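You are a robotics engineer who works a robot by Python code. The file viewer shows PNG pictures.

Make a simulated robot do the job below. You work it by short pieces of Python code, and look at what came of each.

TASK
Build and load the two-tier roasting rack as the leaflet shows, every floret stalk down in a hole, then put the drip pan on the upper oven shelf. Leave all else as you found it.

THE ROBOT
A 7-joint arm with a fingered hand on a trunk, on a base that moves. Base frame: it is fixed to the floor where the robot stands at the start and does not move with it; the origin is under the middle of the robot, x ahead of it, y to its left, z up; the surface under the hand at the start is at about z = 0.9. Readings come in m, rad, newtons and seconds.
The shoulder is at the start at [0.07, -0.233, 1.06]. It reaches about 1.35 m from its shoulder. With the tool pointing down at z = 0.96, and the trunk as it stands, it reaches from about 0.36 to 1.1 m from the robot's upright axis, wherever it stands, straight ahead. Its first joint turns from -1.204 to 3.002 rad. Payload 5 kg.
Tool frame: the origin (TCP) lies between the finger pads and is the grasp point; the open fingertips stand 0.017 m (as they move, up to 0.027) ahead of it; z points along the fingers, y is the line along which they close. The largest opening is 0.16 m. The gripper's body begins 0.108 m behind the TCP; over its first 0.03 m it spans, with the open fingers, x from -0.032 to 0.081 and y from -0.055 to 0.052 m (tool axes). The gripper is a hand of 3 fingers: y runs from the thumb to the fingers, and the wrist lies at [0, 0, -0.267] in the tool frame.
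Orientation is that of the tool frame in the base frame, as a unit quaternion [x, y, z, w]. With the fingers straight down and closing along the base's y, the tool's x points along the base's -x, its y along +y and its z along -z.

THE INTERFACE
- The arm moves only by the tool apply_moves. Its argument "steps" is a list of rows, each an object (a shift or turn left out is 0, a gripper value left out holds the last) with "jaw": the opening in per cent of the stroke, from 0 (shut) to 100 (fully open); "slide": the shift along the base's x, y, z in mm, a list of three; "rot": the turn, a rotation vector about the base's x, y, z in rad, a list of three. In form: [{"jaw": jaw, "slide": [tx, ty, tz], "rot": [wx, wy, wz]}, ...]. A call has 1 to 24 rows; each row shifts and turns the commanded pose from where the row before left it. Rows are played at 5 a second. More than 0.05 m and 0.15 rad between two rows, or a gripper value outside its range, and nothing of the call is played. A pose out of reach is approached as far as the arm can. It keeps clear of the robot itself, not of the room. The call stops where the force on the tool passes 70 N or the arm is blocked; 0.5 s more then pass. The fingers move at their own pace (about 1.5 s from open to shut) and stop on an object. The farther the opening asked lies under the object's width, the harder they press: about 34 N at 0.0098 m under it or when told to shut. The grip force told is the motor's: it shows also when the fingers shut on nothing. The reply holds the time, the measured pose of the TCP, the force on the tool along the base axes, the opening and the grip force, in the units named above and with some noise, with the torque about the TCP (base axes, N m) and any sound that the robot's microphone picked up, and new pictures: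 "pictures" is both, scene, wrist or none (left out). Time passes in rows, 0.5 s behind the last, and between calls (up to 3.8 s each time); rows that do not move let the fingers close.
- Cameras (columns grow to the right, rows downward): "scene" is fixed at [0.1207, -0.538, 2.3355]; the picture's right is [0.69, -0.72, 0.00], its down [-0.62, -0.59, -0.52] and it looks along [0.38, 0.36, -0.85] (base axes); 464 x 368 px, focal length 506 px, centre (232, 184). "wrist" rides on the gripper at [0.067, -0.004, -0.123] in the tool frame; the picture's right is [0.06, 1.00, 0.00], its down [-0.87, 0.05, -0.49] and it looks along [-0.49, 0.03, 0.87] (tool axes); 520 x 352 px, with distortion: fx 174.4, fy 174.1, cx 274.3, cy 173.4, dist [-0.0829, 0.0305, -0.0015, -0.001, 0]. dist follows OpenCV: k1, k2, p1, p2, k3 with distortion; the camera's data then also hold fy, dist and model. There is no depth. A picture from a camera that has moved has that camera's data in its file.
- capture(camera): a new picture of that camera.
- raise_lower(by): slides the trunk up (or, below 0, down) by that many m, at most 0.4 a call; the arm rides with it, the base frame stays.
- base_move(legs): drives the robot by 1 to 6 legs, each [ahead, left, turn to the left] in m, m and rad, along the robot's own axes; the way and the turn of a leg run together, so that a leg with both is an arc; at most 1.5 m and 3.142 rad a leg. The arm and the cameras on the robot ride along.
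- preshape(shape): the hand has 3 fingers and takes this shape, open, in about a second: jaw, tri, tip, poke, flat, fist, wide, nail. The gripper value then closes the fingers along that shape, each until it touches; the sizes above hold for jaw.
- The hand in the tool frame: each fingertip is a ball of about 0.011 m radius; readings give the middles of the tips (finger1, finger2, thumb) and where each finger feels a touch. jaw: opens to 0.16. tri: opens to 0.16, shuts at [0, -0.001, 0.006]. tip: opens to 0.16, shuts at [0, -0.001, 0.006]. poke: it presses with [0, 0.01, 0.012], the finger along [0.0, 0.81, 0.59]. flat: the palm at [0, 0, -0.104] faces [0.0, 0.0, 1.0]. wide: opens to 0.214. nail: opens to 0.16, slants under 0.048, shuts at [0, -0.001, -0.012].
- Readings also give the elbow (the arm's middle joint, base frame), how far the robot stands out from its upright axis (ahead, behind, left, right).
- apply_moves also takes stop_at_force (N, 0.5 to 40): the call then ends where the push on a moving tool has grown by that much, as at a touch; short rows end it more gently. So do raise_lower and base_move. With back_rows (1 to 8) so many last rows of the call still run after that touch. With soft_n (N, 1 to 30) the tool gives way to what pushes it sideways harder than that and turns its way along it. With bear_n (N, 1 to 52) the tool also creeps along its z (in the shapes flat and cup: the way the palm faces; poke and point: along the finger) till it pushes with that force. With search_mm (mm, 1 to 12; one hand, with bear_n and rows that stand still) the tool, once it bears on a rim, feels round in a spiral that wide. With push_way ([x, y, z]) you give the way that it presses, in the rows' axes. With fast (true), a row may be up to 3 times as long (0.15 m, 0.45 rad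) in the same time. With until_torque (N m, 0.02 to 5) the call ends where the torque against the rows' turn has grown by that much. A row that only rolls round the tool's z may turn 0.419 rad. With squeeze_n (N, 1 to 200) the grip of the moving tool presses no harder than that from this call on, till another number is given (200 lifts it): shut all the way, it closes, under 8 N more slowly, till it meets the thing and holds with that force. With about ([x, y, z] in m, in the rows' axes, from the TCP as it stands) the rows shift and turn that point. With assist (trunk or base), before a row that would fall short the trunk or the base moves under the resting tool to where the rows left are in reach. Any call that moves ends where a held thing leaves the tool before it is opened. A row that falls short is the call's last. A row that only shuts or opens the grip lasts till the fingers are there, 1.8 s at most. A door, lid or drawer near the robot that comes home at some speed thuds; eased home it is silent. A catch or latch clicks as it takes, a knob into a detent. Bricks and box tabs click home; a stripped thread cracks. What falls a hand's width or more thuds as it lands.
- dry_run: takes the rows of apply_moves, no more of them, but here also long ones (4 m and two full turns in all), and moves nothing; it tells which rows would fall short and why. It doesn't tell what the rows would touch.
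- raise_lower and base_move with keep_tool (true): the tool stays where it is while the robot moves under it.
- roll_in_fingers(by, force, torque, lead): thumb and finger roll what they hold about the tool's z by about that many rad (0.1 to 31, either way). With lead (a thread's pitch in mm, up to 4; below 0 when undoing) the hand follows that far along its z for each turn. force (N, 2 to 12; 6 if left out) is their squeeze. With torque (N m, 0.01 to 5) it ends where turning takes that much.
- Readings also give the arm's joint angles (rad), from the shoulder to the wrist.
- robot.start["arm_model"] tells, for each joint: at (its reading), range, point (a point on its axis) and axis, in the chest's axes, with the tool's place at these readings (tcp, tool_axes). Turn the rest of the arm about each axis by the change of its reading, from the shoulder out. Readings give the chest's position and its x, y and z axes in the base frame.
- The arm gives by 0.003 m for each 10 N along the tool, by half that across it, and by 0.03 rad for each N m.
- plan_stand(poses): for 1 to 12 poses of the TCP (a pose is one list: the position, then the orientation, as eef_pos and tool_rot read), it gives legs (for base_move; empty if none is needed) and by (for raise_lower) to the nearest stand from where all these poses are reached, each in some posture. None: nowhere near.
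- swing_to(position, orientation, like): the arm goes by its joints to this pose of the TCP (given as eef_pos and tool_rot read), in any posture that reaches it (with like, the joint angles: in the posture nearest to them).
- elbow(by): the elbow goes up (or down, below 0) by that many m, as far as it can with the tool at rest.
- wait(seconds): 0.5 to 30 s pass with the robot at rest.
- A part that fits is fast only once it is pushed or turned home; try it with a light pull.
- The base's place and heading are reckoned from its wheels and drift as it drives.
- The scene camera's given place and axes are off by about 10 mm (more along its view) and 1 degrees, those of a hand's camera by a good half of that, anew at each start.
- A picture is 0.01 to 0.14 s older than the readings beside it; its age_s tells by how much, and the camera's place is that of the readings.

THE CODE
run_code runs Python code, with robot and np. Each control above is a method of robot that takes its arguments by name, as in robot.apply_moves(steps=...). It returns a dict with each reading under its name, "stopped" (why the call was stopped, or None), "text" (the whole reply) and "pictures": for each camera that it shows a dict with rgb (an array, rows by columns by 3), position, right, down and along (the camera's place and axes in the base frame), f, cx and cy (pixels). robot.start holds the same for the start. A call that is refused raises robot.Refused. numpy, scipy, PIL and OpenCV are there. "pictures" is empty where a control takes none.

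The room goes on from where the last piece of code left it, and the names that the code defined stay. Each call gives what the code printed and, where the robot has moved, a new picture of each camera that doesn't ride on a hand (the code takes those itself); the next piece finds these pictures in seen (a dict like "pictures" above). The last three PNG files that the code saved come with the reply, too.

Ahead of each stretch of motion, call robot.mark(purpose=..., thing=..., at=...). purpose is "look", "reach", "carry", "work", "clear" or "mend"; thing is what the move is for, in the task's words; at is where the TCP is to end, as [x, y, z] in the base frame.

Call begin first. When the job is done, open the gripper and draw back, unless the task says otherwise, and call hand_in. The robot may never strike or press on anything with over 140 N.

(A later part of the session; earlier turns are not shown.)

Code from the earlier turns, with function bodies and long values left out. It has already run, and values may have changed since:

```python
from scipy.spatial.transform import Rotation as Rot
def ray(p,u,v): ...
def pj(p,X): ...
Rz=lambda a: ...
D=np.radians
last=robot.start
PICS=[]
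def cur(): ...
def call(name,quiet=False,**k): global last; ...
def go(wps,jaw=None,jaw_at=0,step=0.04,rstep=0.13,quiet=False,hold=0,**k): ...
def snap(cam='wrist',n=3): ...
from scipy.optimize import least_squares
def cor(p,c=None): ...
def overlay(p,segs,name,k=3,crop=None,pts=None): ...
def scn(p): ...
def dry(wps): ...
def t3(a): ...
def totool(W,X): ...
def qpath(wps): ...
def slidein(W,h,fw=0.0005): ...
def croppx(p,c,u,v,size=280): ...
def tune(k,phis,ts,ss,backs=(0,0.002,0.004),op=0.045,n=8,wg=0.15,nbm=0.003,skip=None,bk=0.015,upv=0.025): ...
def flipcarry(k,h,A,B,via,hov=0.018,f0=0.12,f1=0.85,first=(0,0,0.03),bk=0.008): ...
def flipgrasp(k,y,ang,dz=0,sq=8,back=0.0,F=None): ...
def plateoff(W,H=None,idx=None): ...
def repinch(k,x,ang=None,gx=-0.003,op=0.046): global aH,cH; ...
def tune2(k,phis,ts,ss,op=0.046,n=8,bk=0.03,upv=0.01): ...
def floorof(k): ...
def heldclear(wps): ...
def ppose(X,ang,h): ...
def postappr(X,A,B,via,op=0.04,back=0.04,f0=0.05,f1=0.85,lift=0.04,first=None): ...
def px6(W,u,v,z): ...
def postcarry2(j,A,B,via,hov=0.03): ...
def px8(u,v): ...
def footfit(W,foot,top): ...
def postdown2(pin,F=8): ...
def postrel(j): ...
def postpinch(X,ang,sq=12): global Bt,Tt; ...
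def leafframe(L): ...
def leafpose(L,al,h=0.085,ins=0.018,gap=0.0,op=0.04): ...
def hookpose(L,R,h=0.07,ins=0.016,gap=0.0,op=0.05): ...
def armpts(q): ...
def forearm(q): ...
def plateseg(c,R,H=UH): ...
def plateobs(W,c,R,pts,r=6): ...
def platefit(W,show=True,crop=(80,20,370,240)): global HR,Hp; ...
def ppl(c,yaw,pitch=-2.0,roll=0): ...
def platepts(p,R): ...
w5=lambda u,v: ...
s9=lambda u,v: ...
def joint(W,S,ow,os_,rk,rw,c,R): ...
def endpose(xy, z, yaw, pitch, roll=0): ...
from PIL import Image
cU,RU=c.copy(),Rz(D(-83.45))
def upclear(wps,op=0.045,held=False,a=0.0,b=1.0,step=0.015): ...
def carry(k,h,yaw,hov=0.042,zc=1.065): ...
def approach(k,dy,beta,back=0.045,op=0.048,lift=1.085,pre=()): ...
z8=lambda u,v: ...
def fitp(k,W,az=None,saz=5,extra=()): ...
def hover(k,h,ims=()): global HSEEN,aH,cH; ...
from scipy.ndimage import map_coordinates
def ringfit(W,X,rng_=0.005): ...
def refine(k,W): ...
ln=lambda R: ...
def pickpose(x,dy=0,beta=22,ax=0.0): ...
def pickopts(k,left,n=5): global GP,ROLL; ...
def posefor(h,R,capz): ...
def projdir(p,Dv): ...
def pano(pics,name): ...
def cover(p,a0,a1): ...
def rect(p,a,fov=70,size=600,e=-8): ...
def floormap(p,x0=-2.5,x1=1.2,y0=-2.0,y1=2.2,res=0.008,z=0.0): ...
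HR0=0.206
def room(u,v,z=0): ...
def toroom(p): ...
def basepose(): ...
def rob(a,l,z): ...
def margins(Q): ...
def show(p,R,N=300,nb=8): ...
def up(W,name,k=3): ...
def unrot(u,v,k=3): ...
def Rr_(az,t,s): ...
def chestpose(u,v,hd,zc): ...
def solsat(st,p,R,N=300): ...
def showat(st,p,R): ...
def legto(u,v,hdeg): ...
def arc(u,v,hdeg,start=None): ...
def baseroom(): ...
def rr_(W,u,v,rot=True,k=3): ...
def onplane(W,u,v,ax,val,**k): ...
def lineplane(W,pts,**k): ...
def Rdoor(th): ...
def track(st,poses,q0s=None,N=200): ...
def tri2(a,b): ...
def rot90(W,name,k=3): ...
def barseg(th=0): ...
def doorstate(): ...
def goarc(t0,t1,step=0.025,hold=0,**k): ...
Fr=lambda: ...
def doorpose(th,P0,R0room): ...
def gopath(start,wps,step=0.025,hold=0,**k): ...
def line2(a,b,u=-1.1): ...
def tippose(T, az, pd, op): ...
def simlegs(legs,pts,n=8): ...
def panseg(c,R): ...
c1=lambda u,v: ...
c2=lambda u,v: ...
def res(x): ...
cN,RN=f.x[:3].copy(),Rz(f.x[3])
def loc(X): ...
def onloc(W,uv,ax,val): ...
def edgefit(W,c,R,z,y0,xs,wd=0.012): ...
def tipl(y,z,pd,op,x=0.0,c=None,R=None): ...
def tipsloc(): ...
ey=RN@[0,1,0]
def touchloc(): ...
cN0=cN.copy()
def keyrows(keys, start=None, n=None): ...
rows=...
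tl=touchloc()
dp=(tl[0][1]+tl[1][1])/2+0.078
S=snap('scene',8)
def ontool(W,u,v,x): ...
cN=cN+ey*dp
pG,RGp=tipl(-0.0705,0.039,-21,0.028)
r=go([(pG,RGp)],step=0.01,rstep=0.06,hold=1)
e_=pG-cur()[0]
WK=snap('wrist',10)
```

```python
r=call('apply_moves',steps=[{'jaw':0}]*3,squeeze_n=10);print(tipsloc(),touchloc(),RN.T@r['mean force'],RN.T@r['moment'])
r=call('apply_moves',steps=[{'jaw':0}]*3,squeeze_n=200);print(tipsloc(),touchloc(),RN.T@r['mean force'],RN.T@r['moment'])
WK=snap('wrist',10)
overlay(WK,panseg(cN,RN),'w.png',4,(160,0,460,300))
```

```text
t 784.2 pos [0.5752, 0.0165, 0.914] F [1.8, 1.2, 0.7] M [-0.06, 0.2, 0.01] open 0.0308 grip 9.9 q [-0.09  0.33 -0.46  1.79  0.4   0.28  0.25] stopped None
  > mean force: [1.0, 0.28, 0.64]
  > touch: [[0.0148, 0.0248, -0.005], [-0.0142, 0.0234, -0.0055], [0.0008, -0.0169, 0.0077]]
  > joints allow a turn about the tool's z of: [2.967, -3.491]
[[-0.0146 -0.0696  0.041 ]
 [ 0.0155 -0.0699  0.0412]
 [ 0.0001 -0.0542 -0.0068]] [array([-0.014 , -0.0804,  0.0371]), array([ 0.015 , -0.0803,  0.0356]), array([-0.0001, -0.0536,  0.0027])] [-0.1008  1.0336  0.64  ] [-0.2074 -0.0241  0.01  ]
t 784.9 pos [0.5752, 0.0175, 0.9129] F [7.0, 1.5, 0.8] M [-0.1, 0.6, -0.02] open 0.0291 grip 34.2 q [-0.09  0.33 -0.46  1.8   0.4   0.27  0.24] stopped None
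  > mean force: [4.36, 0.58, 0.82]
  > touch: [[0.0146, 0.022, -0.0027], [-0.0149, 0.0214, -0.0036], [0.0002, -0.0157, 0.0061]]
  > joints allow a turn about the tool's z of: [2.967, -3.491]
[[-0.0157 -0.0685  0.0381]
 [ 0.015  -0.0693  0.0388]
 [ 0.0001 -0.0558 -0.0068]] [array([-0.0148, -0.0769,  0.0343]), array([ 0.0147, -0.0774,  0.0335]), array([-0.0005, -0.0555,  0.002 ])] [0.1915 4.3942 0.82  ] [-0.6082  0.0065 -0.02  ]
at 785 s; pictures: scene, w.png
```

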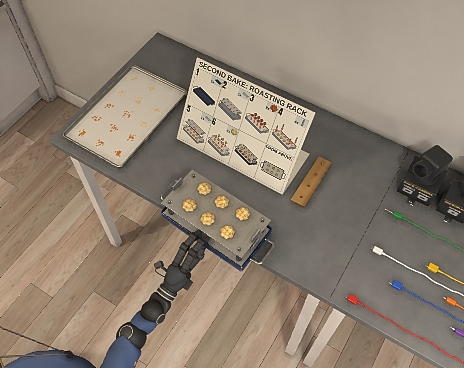

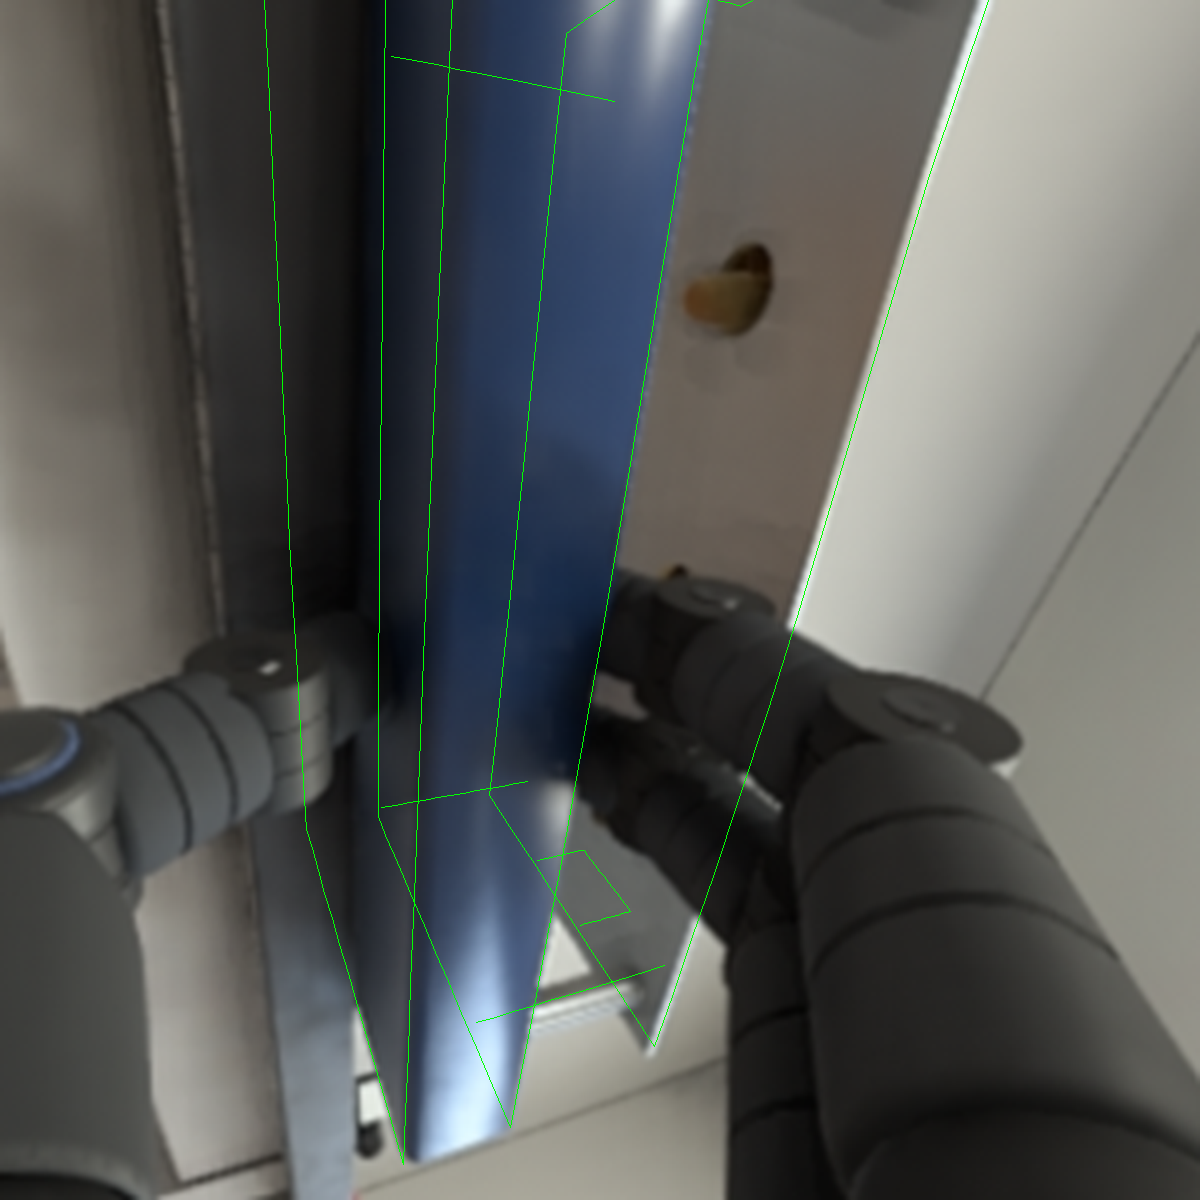

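```python
ex=RN@[1,0,0]
robot.mark(purpose='carry',thing='drip pan',at=[float(v) for v in cur()[0]+[0,0,0.06]])
rows=[{'slide':[0,0,z],'rot':[float(v) for v in ex*D(a)]} for z,a in((1,0),(1.5,0.2),(2,0.2),(2.5,0.2),(3,0.2),(3,0),(2,0))]+[{'slide':[0,0,0]}]*4
r=call('apply_moves',steps=rows);print(tipsloc(),touchloc(),RN.T@r['mean force'],RN.T@r['moment'])
WL=snap('wrist',12)
overlay(WL,panseg(cN+[0,0,0.012],RN),'w.png',3)
S=snap('scene',8);overlay(scn(S),[],'s.png',8,(140,150,290,290))
```

```text
t 787.2 pos [0.5727, 0.0155, 0.9231] F [0.3, 0.2, -23.8] M [-0.21, 1.46, -0.01] open 0.0299 grip 34.2 q [-0.1   0.34 -0.46  1.84  0.4   0.23  0.23] stopped None
  > mean force: [0.35, 0.13, -23.82]
  > touch: [[0.0153, 0.0204, -0.004], [-0.0152, 0.0207, -0.0032], [0.0001, -0.0192, 0.0055]]
  > joints allow a turn about the tool's z of: [2.967, -3.491]
[[-0.0138 -0.0714  0.0467]
 [ 0.0166 -0.0721  0.0452]
 [ 0.002  -0.0581  0.0015]] [array([-0.0141, -0.0801,  0.0427]), array([ 0.0164, -0.0793,  0.0434]), array([ 0.0012, -0.0579,  0.0086])] [ -0.0668   0.3673 -23.82  ] [-1.4742  0.0486 -0.01  ]
at 787 s; pictures: scene, w.png, s.png
```

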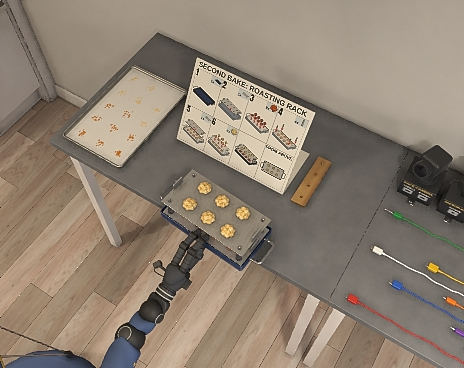

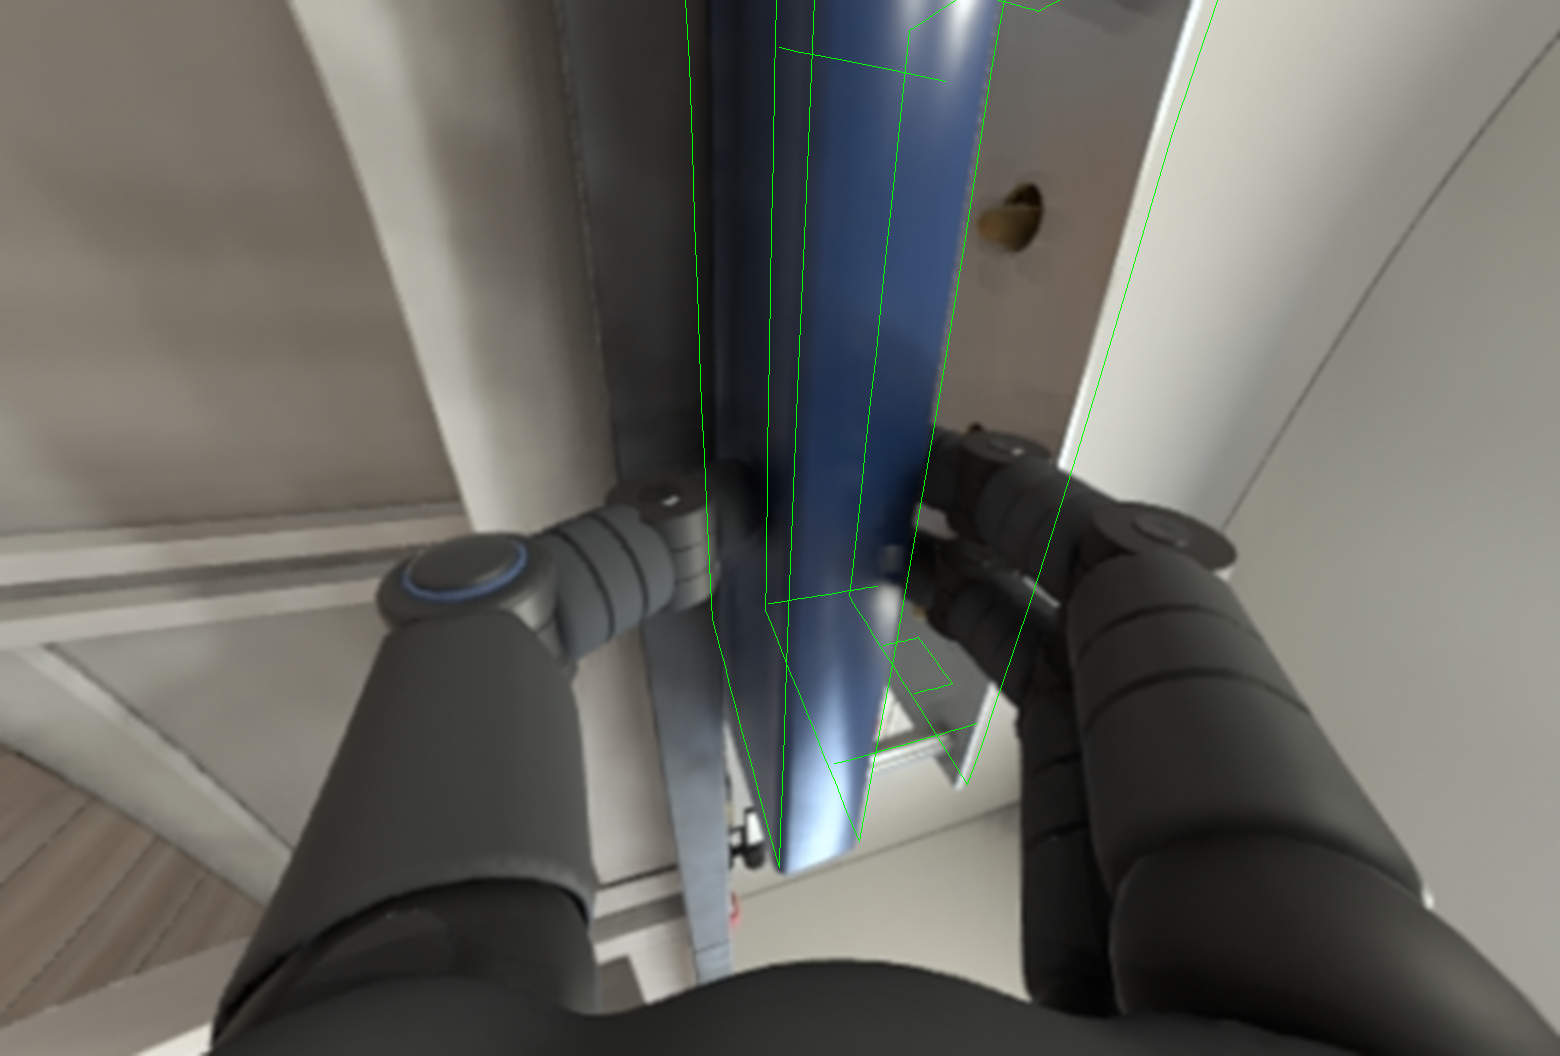

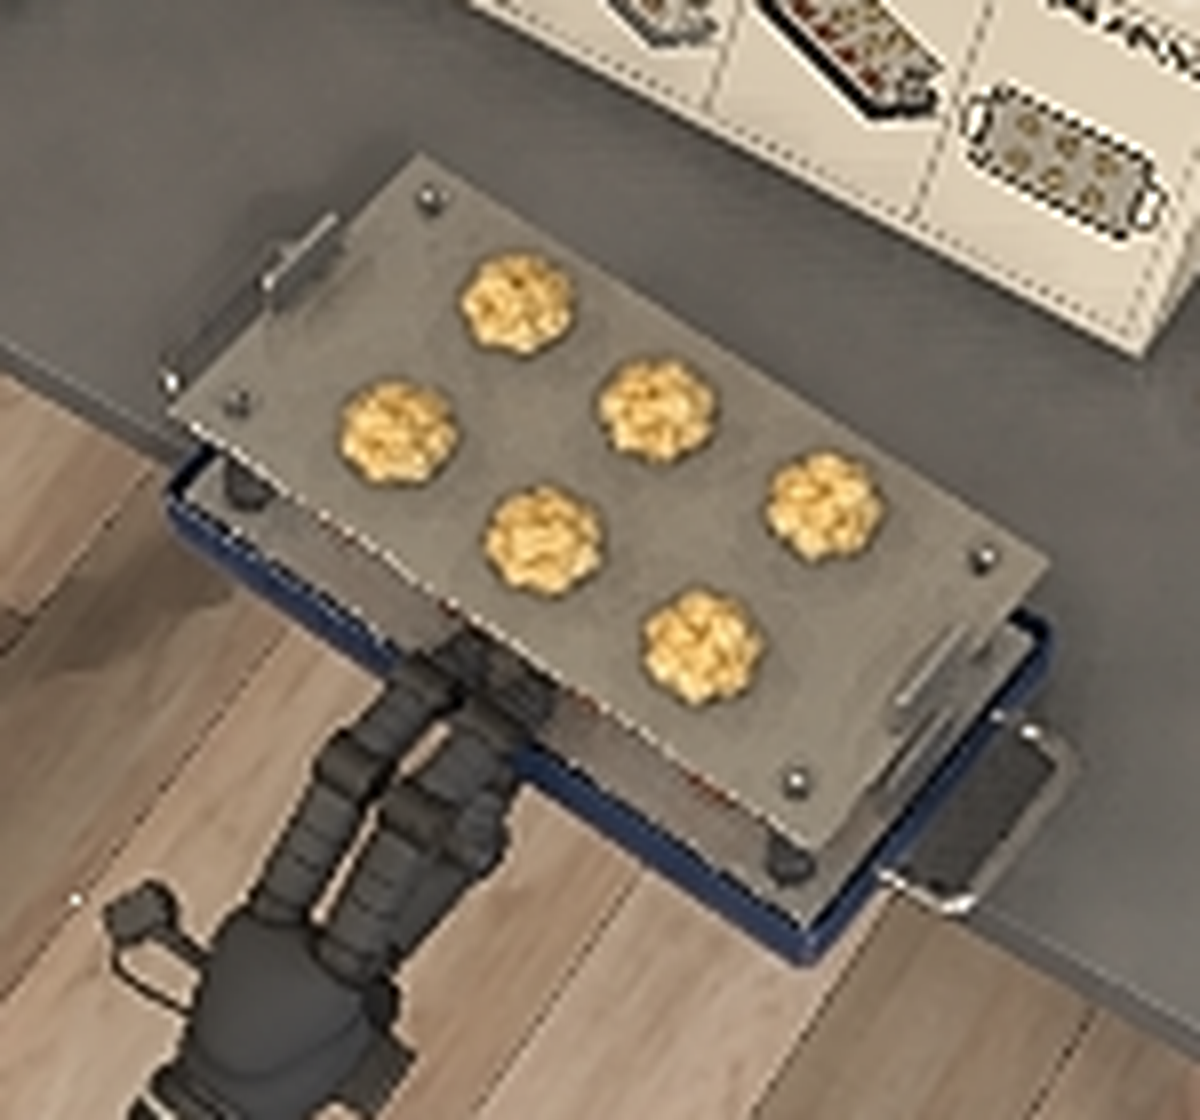

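```python
print(WK['tips'],WL['tips'])
def edgepts(W):
    # sub-pixel positions of the upper plate's near edge and the pan's rim in the wrist picture
    g=np.asarray(W['rgb'],float);o=[]
    for v in (15,60,100):
        row=g[v-2:v+3].mean(0);br=row.mean(1);bl=row[:,2]-row[:,0]
        i=np.arange(345,420);d=np.gradient(br)[i];k=np.argmax(d);w=np.clip(d[k-2:k+3],0,None);a=(i[k-2:k+3]*w).sum()/w.sum()
        i=np.arange(295,350);d=-np.gradient(bl)[i];k=np.argmax(d);w=np.clip(d[k-2:k+3],0,None);b=(i[k-2:k+3]*w).sum()/w.sum()
        o.append((round(a,1),round(b,1)))
    return np.array(o).ravel()
print(edgepts(WK),edgepts(WL))
rows=[{'slide':[0,0,z],'rot':[float(v) for v in ex*D(a)]} for z,a in((0,0.4),(0.3,0.7),(0.3,0.7),(0.3,0.7),(0.3,0.6),(0,0.4))]+[{'slide':[0,0,0]}]*4
r=call('apply_moves',steps=rows);print(np.array(last['fingertips']),tipsloc(),touchloc(),RN.T@r['mean force'],RN.T@r['moment'])
WM=snap('wrist',10);print(edgepts(WM))
overlay(WM,[],'w.png',3)
```

```text
[[ 0.0154  0.0226  0.0065]
 [-0.0153  0.0236  0.0059]
 [-0.0004 -0.0239  0.0028]] [[ 0.015   0.0213  0.0055]
 [-0.0154  0.02    0.0042]
 [-0.0007 -0.0258  0.003 ]]
[399.1 335.2 385.1 327.2 373.3 320.8] [392.  330.1 378.8 322.8 367.7 316.2]
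t 789.3 pos [0.5719, 0.0171, 0.9232] F [0.6, 0.1, -23.8] M [-0.25, 1.62, 0.01] open 0.0303 grip 33.5 q [-0.09  0.33 -0.46  1.8   0.41  0.3   0.24] stopped None
  > mean force: [-0.13, -0.01, -24.64]
  > touch: [[0.0148, 0.0216, -0.005], [-0.014, 0.0213, -0.0052], [0.0006, -0.0187, 0.006]]
  > joints allow a turn about the tool's z of: [2.967, -3.491]
[[ 0.0145  0.0212  0.0061]
 [-0.0154  0.02    0.0042]
 [-0.0007 -0.0258  0.003 ]] [[-0.0151 -0.0725  0.0468]
 [ 0.0149 -0.0737  0.0451]
 [ 0.0003 -0.0574  0.0022]] [array([-0.0153, -0.0829,  0.0429]), array([ 0.0135, -0.0829,  0.0427]), array([-0.001 , -0.0573,  0.0099])] [ -0.0129  -0.1297 -24.64  ] [-1.6388  0.0372  0.01  ]
[391.2 330.8 378.  323.1 367.  316.8]
at 789 s; pictures: scene, w.png
```

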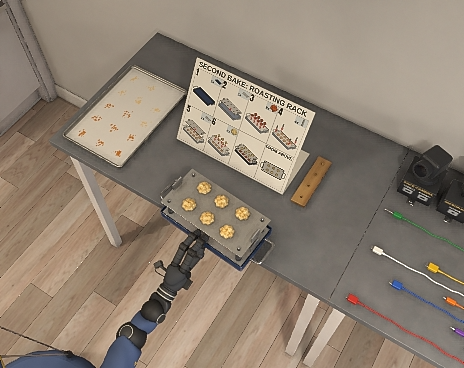

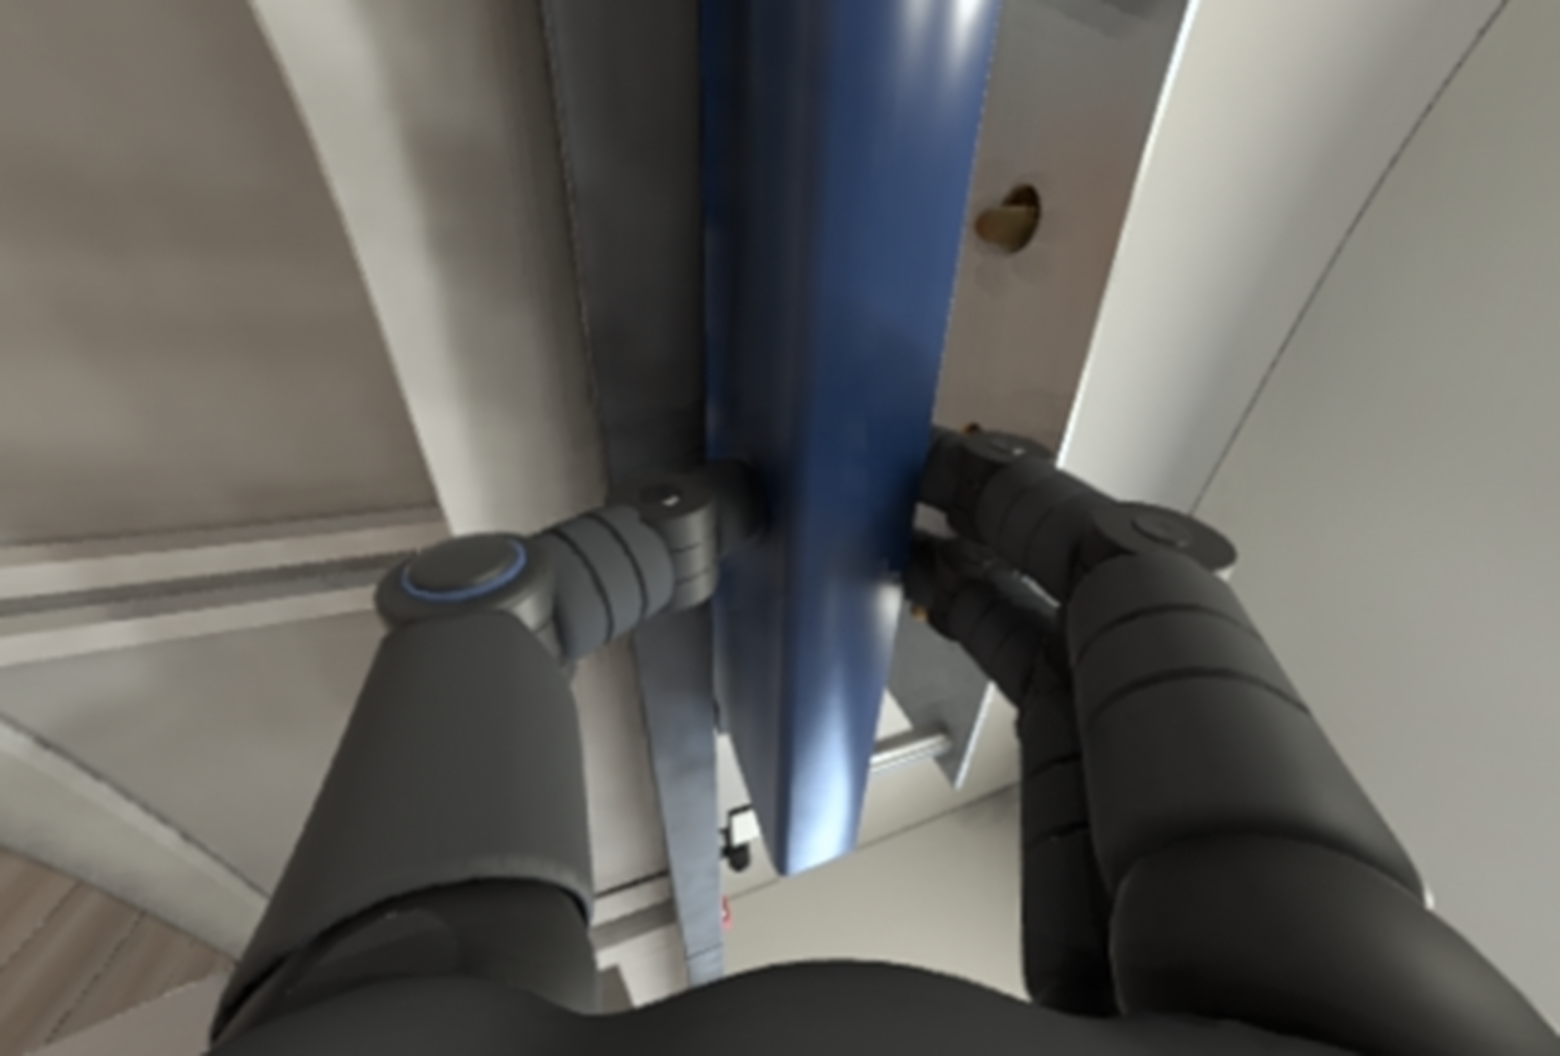

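```python
r=call('wait',seconds=6);print(np.array(last['fingertips']),touchloc())
WN=snap('wrist',10);print(edgepts(WM),edgepts(WN))
a=np.asarray(WM['rgb'],float);b=np.asarray(WN['rgb'],float)
Image.fromarray(np.clip(128+3*(b-a),0,255).astype('uint8')).resize((1040,704)).save('d.png')
im=Image.fromarray(np.clip(WN['rgb'],0,255).astype('uint8'));im.crop((220,190,360,310)).resize((1400,1200),Image.LANCZOS).save('w.png')
```

```text
t 795.3 pos [0.5719, 0.0171, 0.9231] F [0.1, 0.0, -25.1] M [-0.25, 1.55, -0.02] open 0.0303 grip 33.9 q [-0.09  0.33 -0.46  1.8   0.41  0.3   0.24] stopped None
  > mean force: [-0.04, 0.0, -24.79]
  > touch: [[0.0148, 0.0226, -0.0048], [-0.0156, 0.0223, -0.0052], [0.0005, -0.0193, 0.0062]]
[[ 0.0145  0.0212  0.0061]
 [-0.0154  0.02    0.0042]
 [-0.0007 -0.0258  0.003 ]] [array([-0.0153, -0.0831,  0.0438]), array([ 0.0151, -0.0833,  0.0435]), array([-0.0009, -0.0569,  0.0094])]
[391.2 330.8 378.  323.1 367.  316.8] [391.2 330.7 378.  323.1 367.  316.8]
at 795 s; pictures: scene, d.png, w.png
```

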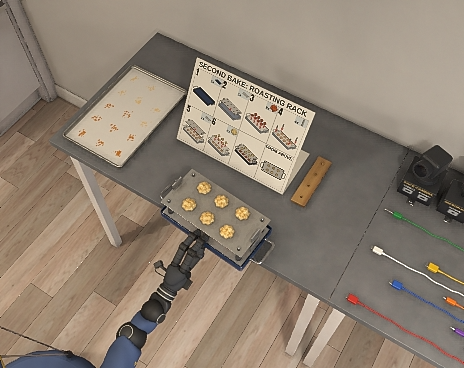

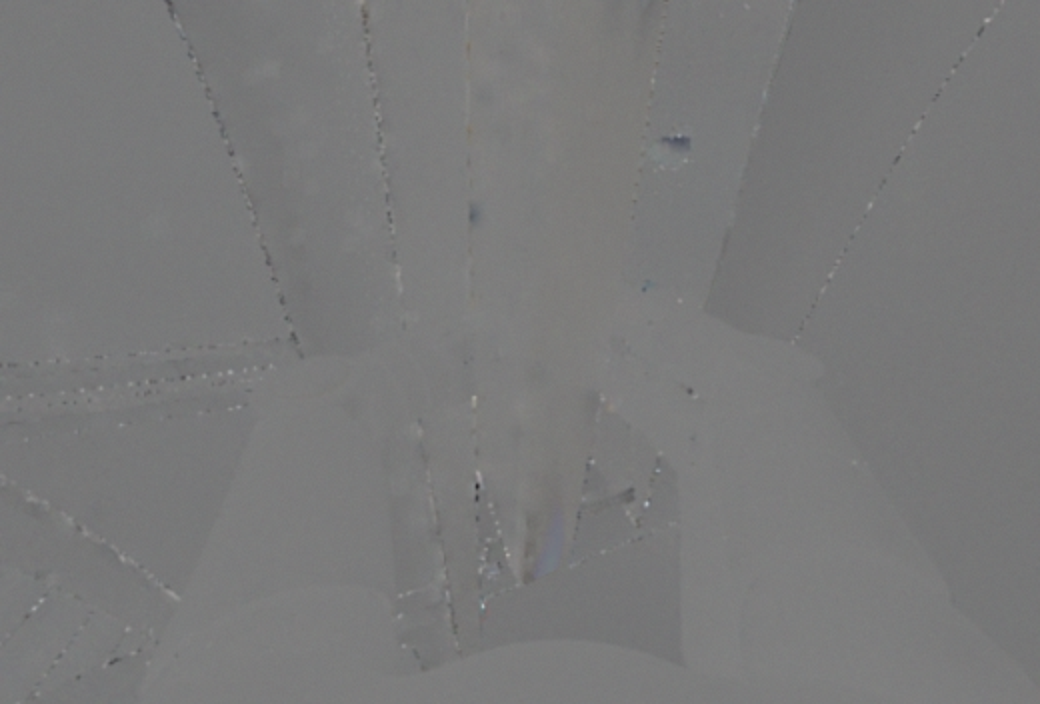

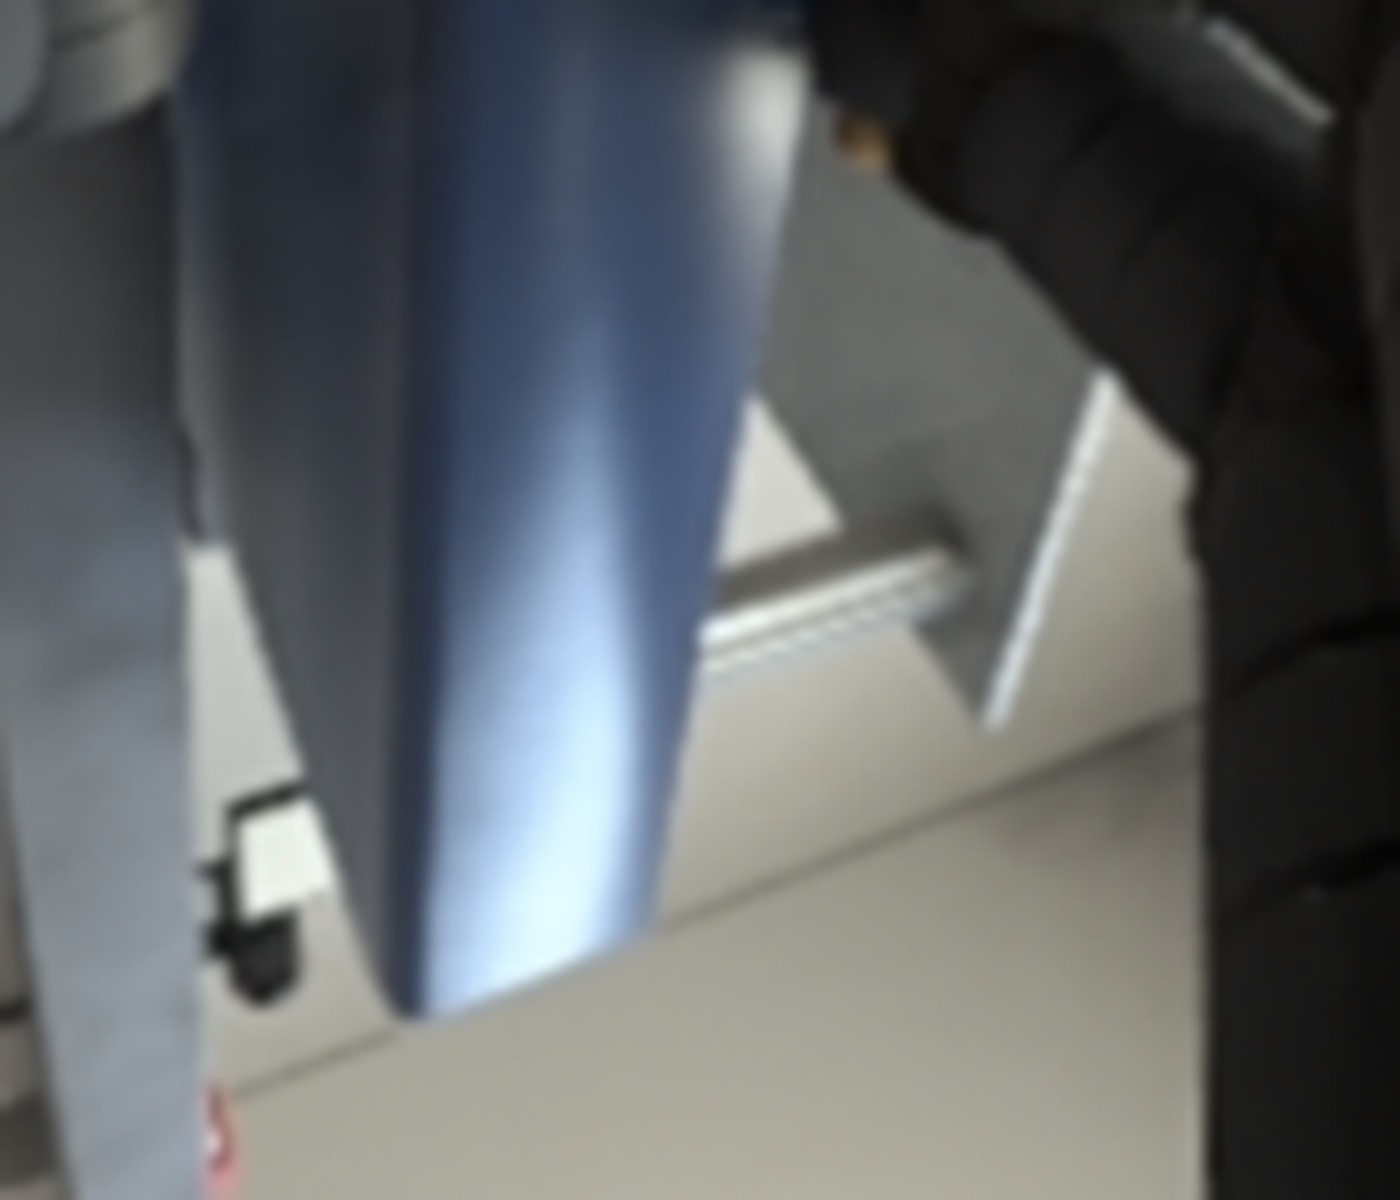

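```python
def linefit(W,c,R,lines):
    pc=cor(W)
    def res(x):
        Rx=Rot.from_rotvec(x[3:]).as_matrix()@R;o=[]
        for (A,Bp),uvs in lines:
            a=x[:3]+Rx@(np.array(A)-[0,0,0.093])-pc['position'];b=x[:3]+Rx@(np.array(Bp)-[0,0,0.093])-pc['position'];n=np.cross(a,b);n/=np.linalg.norm(n)
            o+=[n@ray(pc,*uv)*174 for uv in uvs]
        return np.r_[o,(R.T@(x[:3]-c))/[0.001,0.004,0.004],x[3:]/0.05]
    f=least_squares(res,np.r_[c,0,0,0],x_scale=[1e-3]*3+[0.01]*3);Rx=Rot.from_rotvec(f.x[3:]).as_matrix()@R
    print('d',np.round(RN.T@(f.x[:3]-cN),4),'tilt x,y,z',np.round(np.degrees(RN.T@Rot.from_matrix(Rx@RN.T).as_rotvec()),2),np.round(f.fun,1));return f.x[:3],Rx
def edge_along(W,c,R,A,Bp,ss,chan,sign,wd=7):
    pc=cor(W);g=np.asarray(W['rgb'],float);g=g.mean(2) if chan=='g' else g[...,2]-g[...,0];out=[]
    for s in ss:
        X=np.array(A)*(1-s)+np.array(Bp)*s;X2=X+(np.array(Bp)-A)*0.02
        u,u2=pj(pc,np.array([c+R@(X-[0,0,0.093]),c+R@(X2-[0,0,0.093])]));t=(u2-u)/np.linalg.norm(u2-u);n=np.array([t[1],-t[0]]);n*=np.sign(n[0])
        ds=np.linspace(-wd,wd,8*wd+1);P=u+ds[:,None]*n
        v=np.mean([map_coordinates(g,[P[:,1]+k*t[1],P[:,0]+k*t[0]],order=3) for k in(-1.5,0,1.5)],0);d=sign*np.gradient(v);out.append(P[np.argmax(d)])
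    return out
def panfit(W,c,R):
    L1=((-.1525,-.076,0.0905),(.1525,-.076,0.0905));L2=((-.1565,-.0805,0.036),(.1565,-.0805,0.036));L3=((.1525,-.076,0.0905),(.1525,.076,0.0905));L4=((.155,-.075,0.002),(.155,.075,0.002))
    lines=[(L1,edge_along(W,c,R,*L1,(0.25,0.32,0.39,0.46,0.85,0.95),'g',1,9)),(L2,edge_along(W,c,R,*L2,(0.27,0.33,0.39,0.45,0.8,0.9),'b',-1,9)),(L3,edge_along(W,c,R,*L3,(0.05,0.35,0.45),'g',1)),(L4,edge_along(W,c,R,*L4,(0.08,0.2,0.35) if W['tcp'][2]>0.92 or W['tcp'][2]<0.9 else (0.05,0.12),'g',-1))]
    return linefit(W,c,R,lines)
W783=[p for p in PICS if abs(p['tcp'][2]-0.9134)<1e-4][-1]
panfit(W783,cN,RN);panfit(WK,cN,RN);panfit(WL,cN+[0,0,0.004],RN)
cP,RP=panfit(WN,cN+[0,0,0.007],RN)
overlay(WN,panseg(cP,RP),'w.png',4,(200,0,460,300))
```

```text
d [-0.0003  0.0009 -0.0033] tilt x,y,z [-3.28  0.23 -0.35] [-1.1 -0.9 -0.9  1.5 -0.2 -0.2  0.3  0.4  0.4 -0.1  0.5  0.6  6.  -5.4 -0.1 -0.2  0.4 -0.3  0.2 -0.8 -0.1  1.1 -0.1]
d [-0.0005  0.001  -0.0023] tilt x,y,z [-1.76  0.56 -0.43] [-0.5 -0.3 -0.3 -0.   0.1  0.1  0.1  0.1  0.2  0.3  0.2  0.3  4.6 -1.5 -1.3 -0.7 -0.3 -0.5  0.2 -0.6  0.1  0.6 -0.2]
d [0.0002 0.0014 0.0017] tilt x,y,z [-4.95  0.27 -0.28] [-0.3 -0.3 -0.2 -0.3  0.1  0.2  0.5 -0.1  0.1  0.2  0.3  0.3  4.6 -6.  -0.3  0.2  0.6  1.   0.2  0.4 -0.6 -0.2  1.7 -0.1]
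d [-0.0003 -0.0008  0.0057] tilt x,y,z [-2.6   0.3  -0.57] [-0.5 -0.4 -0.4 -0.3  0.   0.  -0.   0.1  0.3  0.7  0.2  0.4  5.5 -4.7 -0.4 -0.5  0.   0.7 -0.3 -0.2 -0.3 -0.1  0.9 -0.2]
at 795 s; pictures: w.png
```

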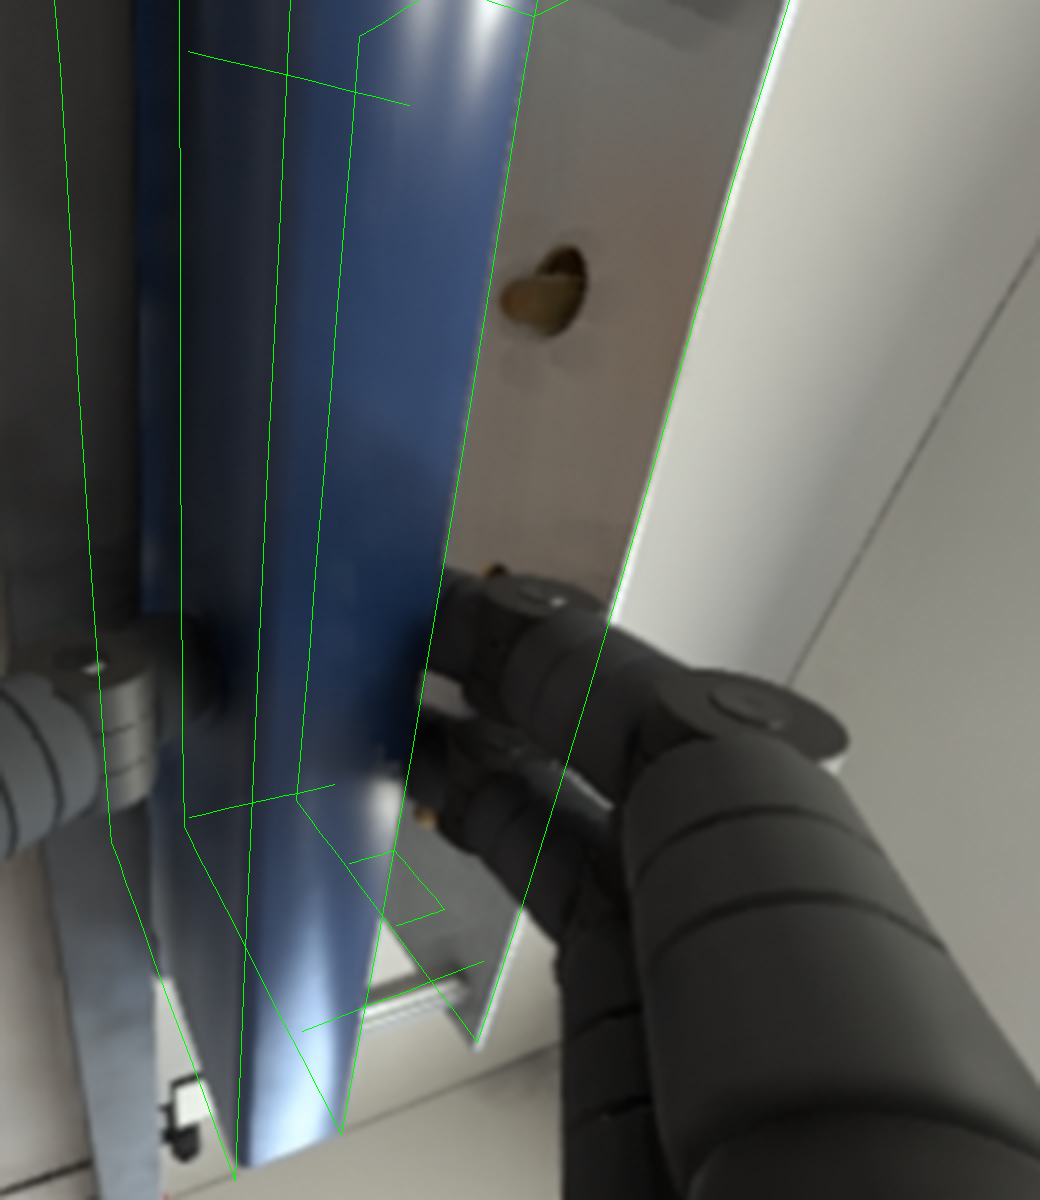

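```python
RP=Rot.from_rotvec(ex*D(-0.5)).as_matrix()@RN;cP=cN+[0,0,0.007]-ey*0.001
p0,R0=cur();Hp2=R0.T@(cP-p0);HR2=R0.T@RP;E0=edgepts(WN);print(Hp2,np.degrees(np.arcsin(R0[2,2])))
# odometry -> room, re-anchored on the rack
HR0_old=HR0;dth=np.arctan2(RN[1,0],RN[0,0])-np.arctan2(RU[1,0],RU[0,0]);HR0=HR0_old+dth
ORG=np.r_[(cN0-Rz(dth)@cU)[:2],0]
def room(u,v,z=0):return ORG+Rz(HR0)@np.array([u,v,z])
def toroom(p):return Rz(-HR0)@(np.array(p,float)-ORG)
def dirroom(d):return Rz(-HR0)@np.array(d,float)
def rr_(W,u,v,rot=True,k=3):
    uv=unrot(u,v,k) if rot else ((u+0.5)/k-0.5,(v+0.5)/k-0.5)
    return toroom(cor(W)['position']),dirroom(ray(cor(W),*uv))
RM=Rz(HR0);print(np.degrees(dth),baseroom(),toroom(cN0))
b=basepose();az_now=np.degrees(np.arctan2(R0[1,2],R0[0,2])-b[2]);print(az_now)
Rc_=Rz(D(-25-az_now))@R0;pc_=rob(0.585,-0.16,0.975)
wps=[(p0+[0,0,0.035]-ey*0.005,R0),(p0+[0,0,0.052]-ey*0.04,R0),(pc_,Rc_)]
Q,er=qpath(wps);print(np.round(Q[::3],2),Q[-1],er,dry(wps)[:200]);print([np.round(toroom(armpts(q)[3]),2) for q in Q[::3]])
def pancorners(p,R):return np.array([p+R@(Hp2+HR2@[sx*a,sy*b_,-0.093]) for a,b_ in((.157,.082),(.195,.045)) for sx in(1,-1) for sy in(1,-1)])
rel=[(Rz(-b[2])@(X-np.r_[b[:2],0]))[:2] for X in pancorners(pc_,Rc_)[[0,2,4,6]]]
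lg=arc(-0.2,0.48,150);print(lg);simlegs([lg],[[0.585,-0.16]]+rel+[[-0.15,-0.33]],n=10)
```

```text
[-0.001   0.0431  0.0925] 22.4368459144935
3.522143477269657 [ -0.1804   0.2093 344.6749] [ 0.6687 -0.1508  0.9913]
10.353098438552156
[[-0.09  0.34 -0.47  1.8   0.42  0.3   0.25]
 [-0.19  0.33 -0.52  2.    0.6   0.22  0.11]
 [-0.33  0.09 -0.6   2.04  0.95  0.41 -0.21]] [-0.3303  0.0873 -0.6011  2.0433  0.9485  0.4066 -0.2094] 2.796223950316898e-06 every row is in reach
[array([-0.23, -0.19,  0.85]), array([-0.28, -0.18,  0.86]), array([-0.33, -0.02,  0.85])]
[0.35235200222347834, 0.17803572791274808, 2.8854668783974917]
[-0.14  0.22] 1 [array([0.44, 0.07]), array([ 0.52, -0.13]), array([0.65, 0.16]), array([ 0.47, -0.15]), array([0.63, 0.21]), array([-0.29, -0.11])]
[-0.11  0.25] 18 [array([0.49, 0.27]), array([0.62, 0.1 ]), array([0.66, 0.41]), array([0.58, 0.06]), array([0.63, 0.45]), array([-0.15, -0.11])]
[-0.09  0.28] 34 [array([0.49, 0.47]), array([0.66, 0.34]), array([0.61, 0.65]), array([0.63, 0.3 ]), array([0.57, 0.68]), array([-0.03, -0.08])]
[-0.07  0.31] 51 [array([0.42, 0.67]), array([0.62, 0.59]), array([0.49, 0.87]), array([0.61, 0.54]), array([0.44, 0.89]), array([ 0.09, -0.01])]
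[-0.07  0.35] 67 [array([0.3 , 0.83]), array([0.52, 0.82]), array([0.31, 1.05]), array([0.52, 0.76]), array([0.26, 1.05]), array([0.18, 0.09])]
[-0.08  0.39] 84 [array([0.14, 0.96]), array([0.35, 1.  ]), array([0.09, 1.17]), array([0.37, 0.95]), array([0.03, 1.15]), array([0.23, 0.21])]
[-0.1   0.43] 100 [array([-0.05,  1.03]), array([0.14, 1.14]), array([-0.16,  1.22]), array([0.17, 1.09]), array([-0.21,  1.19]), array([0.25, 0.34])]
[-0.13  0.45] 117 [array([-0.25,  1.05]), array([-0.1,  1.2]), array([-0.41,  1.19]), array([-0.06,  1.17]), array([-0.45,  1.16]), array([0.24, 0.47])]
[-0.16  0.47] 133 [array([-0.45,  1.01]), array([-0.35,  1.2 ]), array([-0.64,  1.1 ]), array([-0.3 ,  1.18]), array([-0.67,  1.05]), array([0.18, 0.59])]
[-0.2   0.48] 150 [array([-0.63,  0.91]), array([-0.58,  1.12]), array([-0.84,  0.95]), array([-0.53,  1.12]), array([-0.85,  0.89]), array([0.09, 0.69])]
at 795 s; pictures: scene
```

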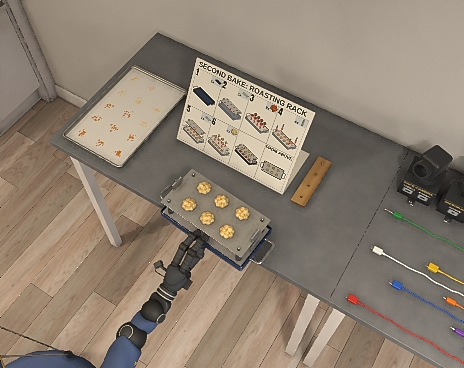

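```python
robot.mark(purpose='carry',thing='drip pan',at=[float(v) for v in room(-1.15,1.33,0.525)])
r=go(wps,step=0.018,rstep=0.045,hold=2)
def panstate():
    p,R=cur();Rp=R@HR2;print('pan c',np.round(toroom(p+R@Hp2),3),'tilt about its x,y',np.round(np.degrees([np.arcsin(Rp[2,1]),-np.arcsin(Rp[2,0])]),1),'az',round(np.degrees(np.arctan2(Rp[1,1],Rp[0,1])-HR0)%360,1),'elbow',np.round(toroom(last['elbow']),2),'base',np.round(baseroom(),3))
panstate()
WO=snap('wrist',6);print(edgepts(WO)-E0);overlay(WO,[],'w.png',2)
S=snap('scene',8);overlay(scn(S),[],'s.png',6,(90,150,290,330))
```

```text
t 800.2 pos [0.3865, 0.0045, 0.9802] F [-1.7, 0.2, -24.3] M [0.73, 1.43, 0.04] open 0.0303 grip 34.2 q [-0.34  0.06 -0.57  2.03  0.9   0.46 -0.21] stopped None
  > mean force: [-0.18, 0.24, -24.51]
  > touch: [[0.0146, 0.0227, -0.0051], [-0.0146, 0.0222, -0.0061], [-0.0005, -0.0192, 0.0058]]
  > joints allow a turn about the tool's z of: [0.175, -2.793]
pan c [ 0.392 -0.144  1.058] tilt about its x,y [2.1 0.4] az 319.2 elbow [-0.33 -0.01  0.85] base [ -0.18    0.209 344.675]
[0.2 0.6 0.  1.  0.  0.5]
at 800 s; pictures: scene, w.png, s.png
```

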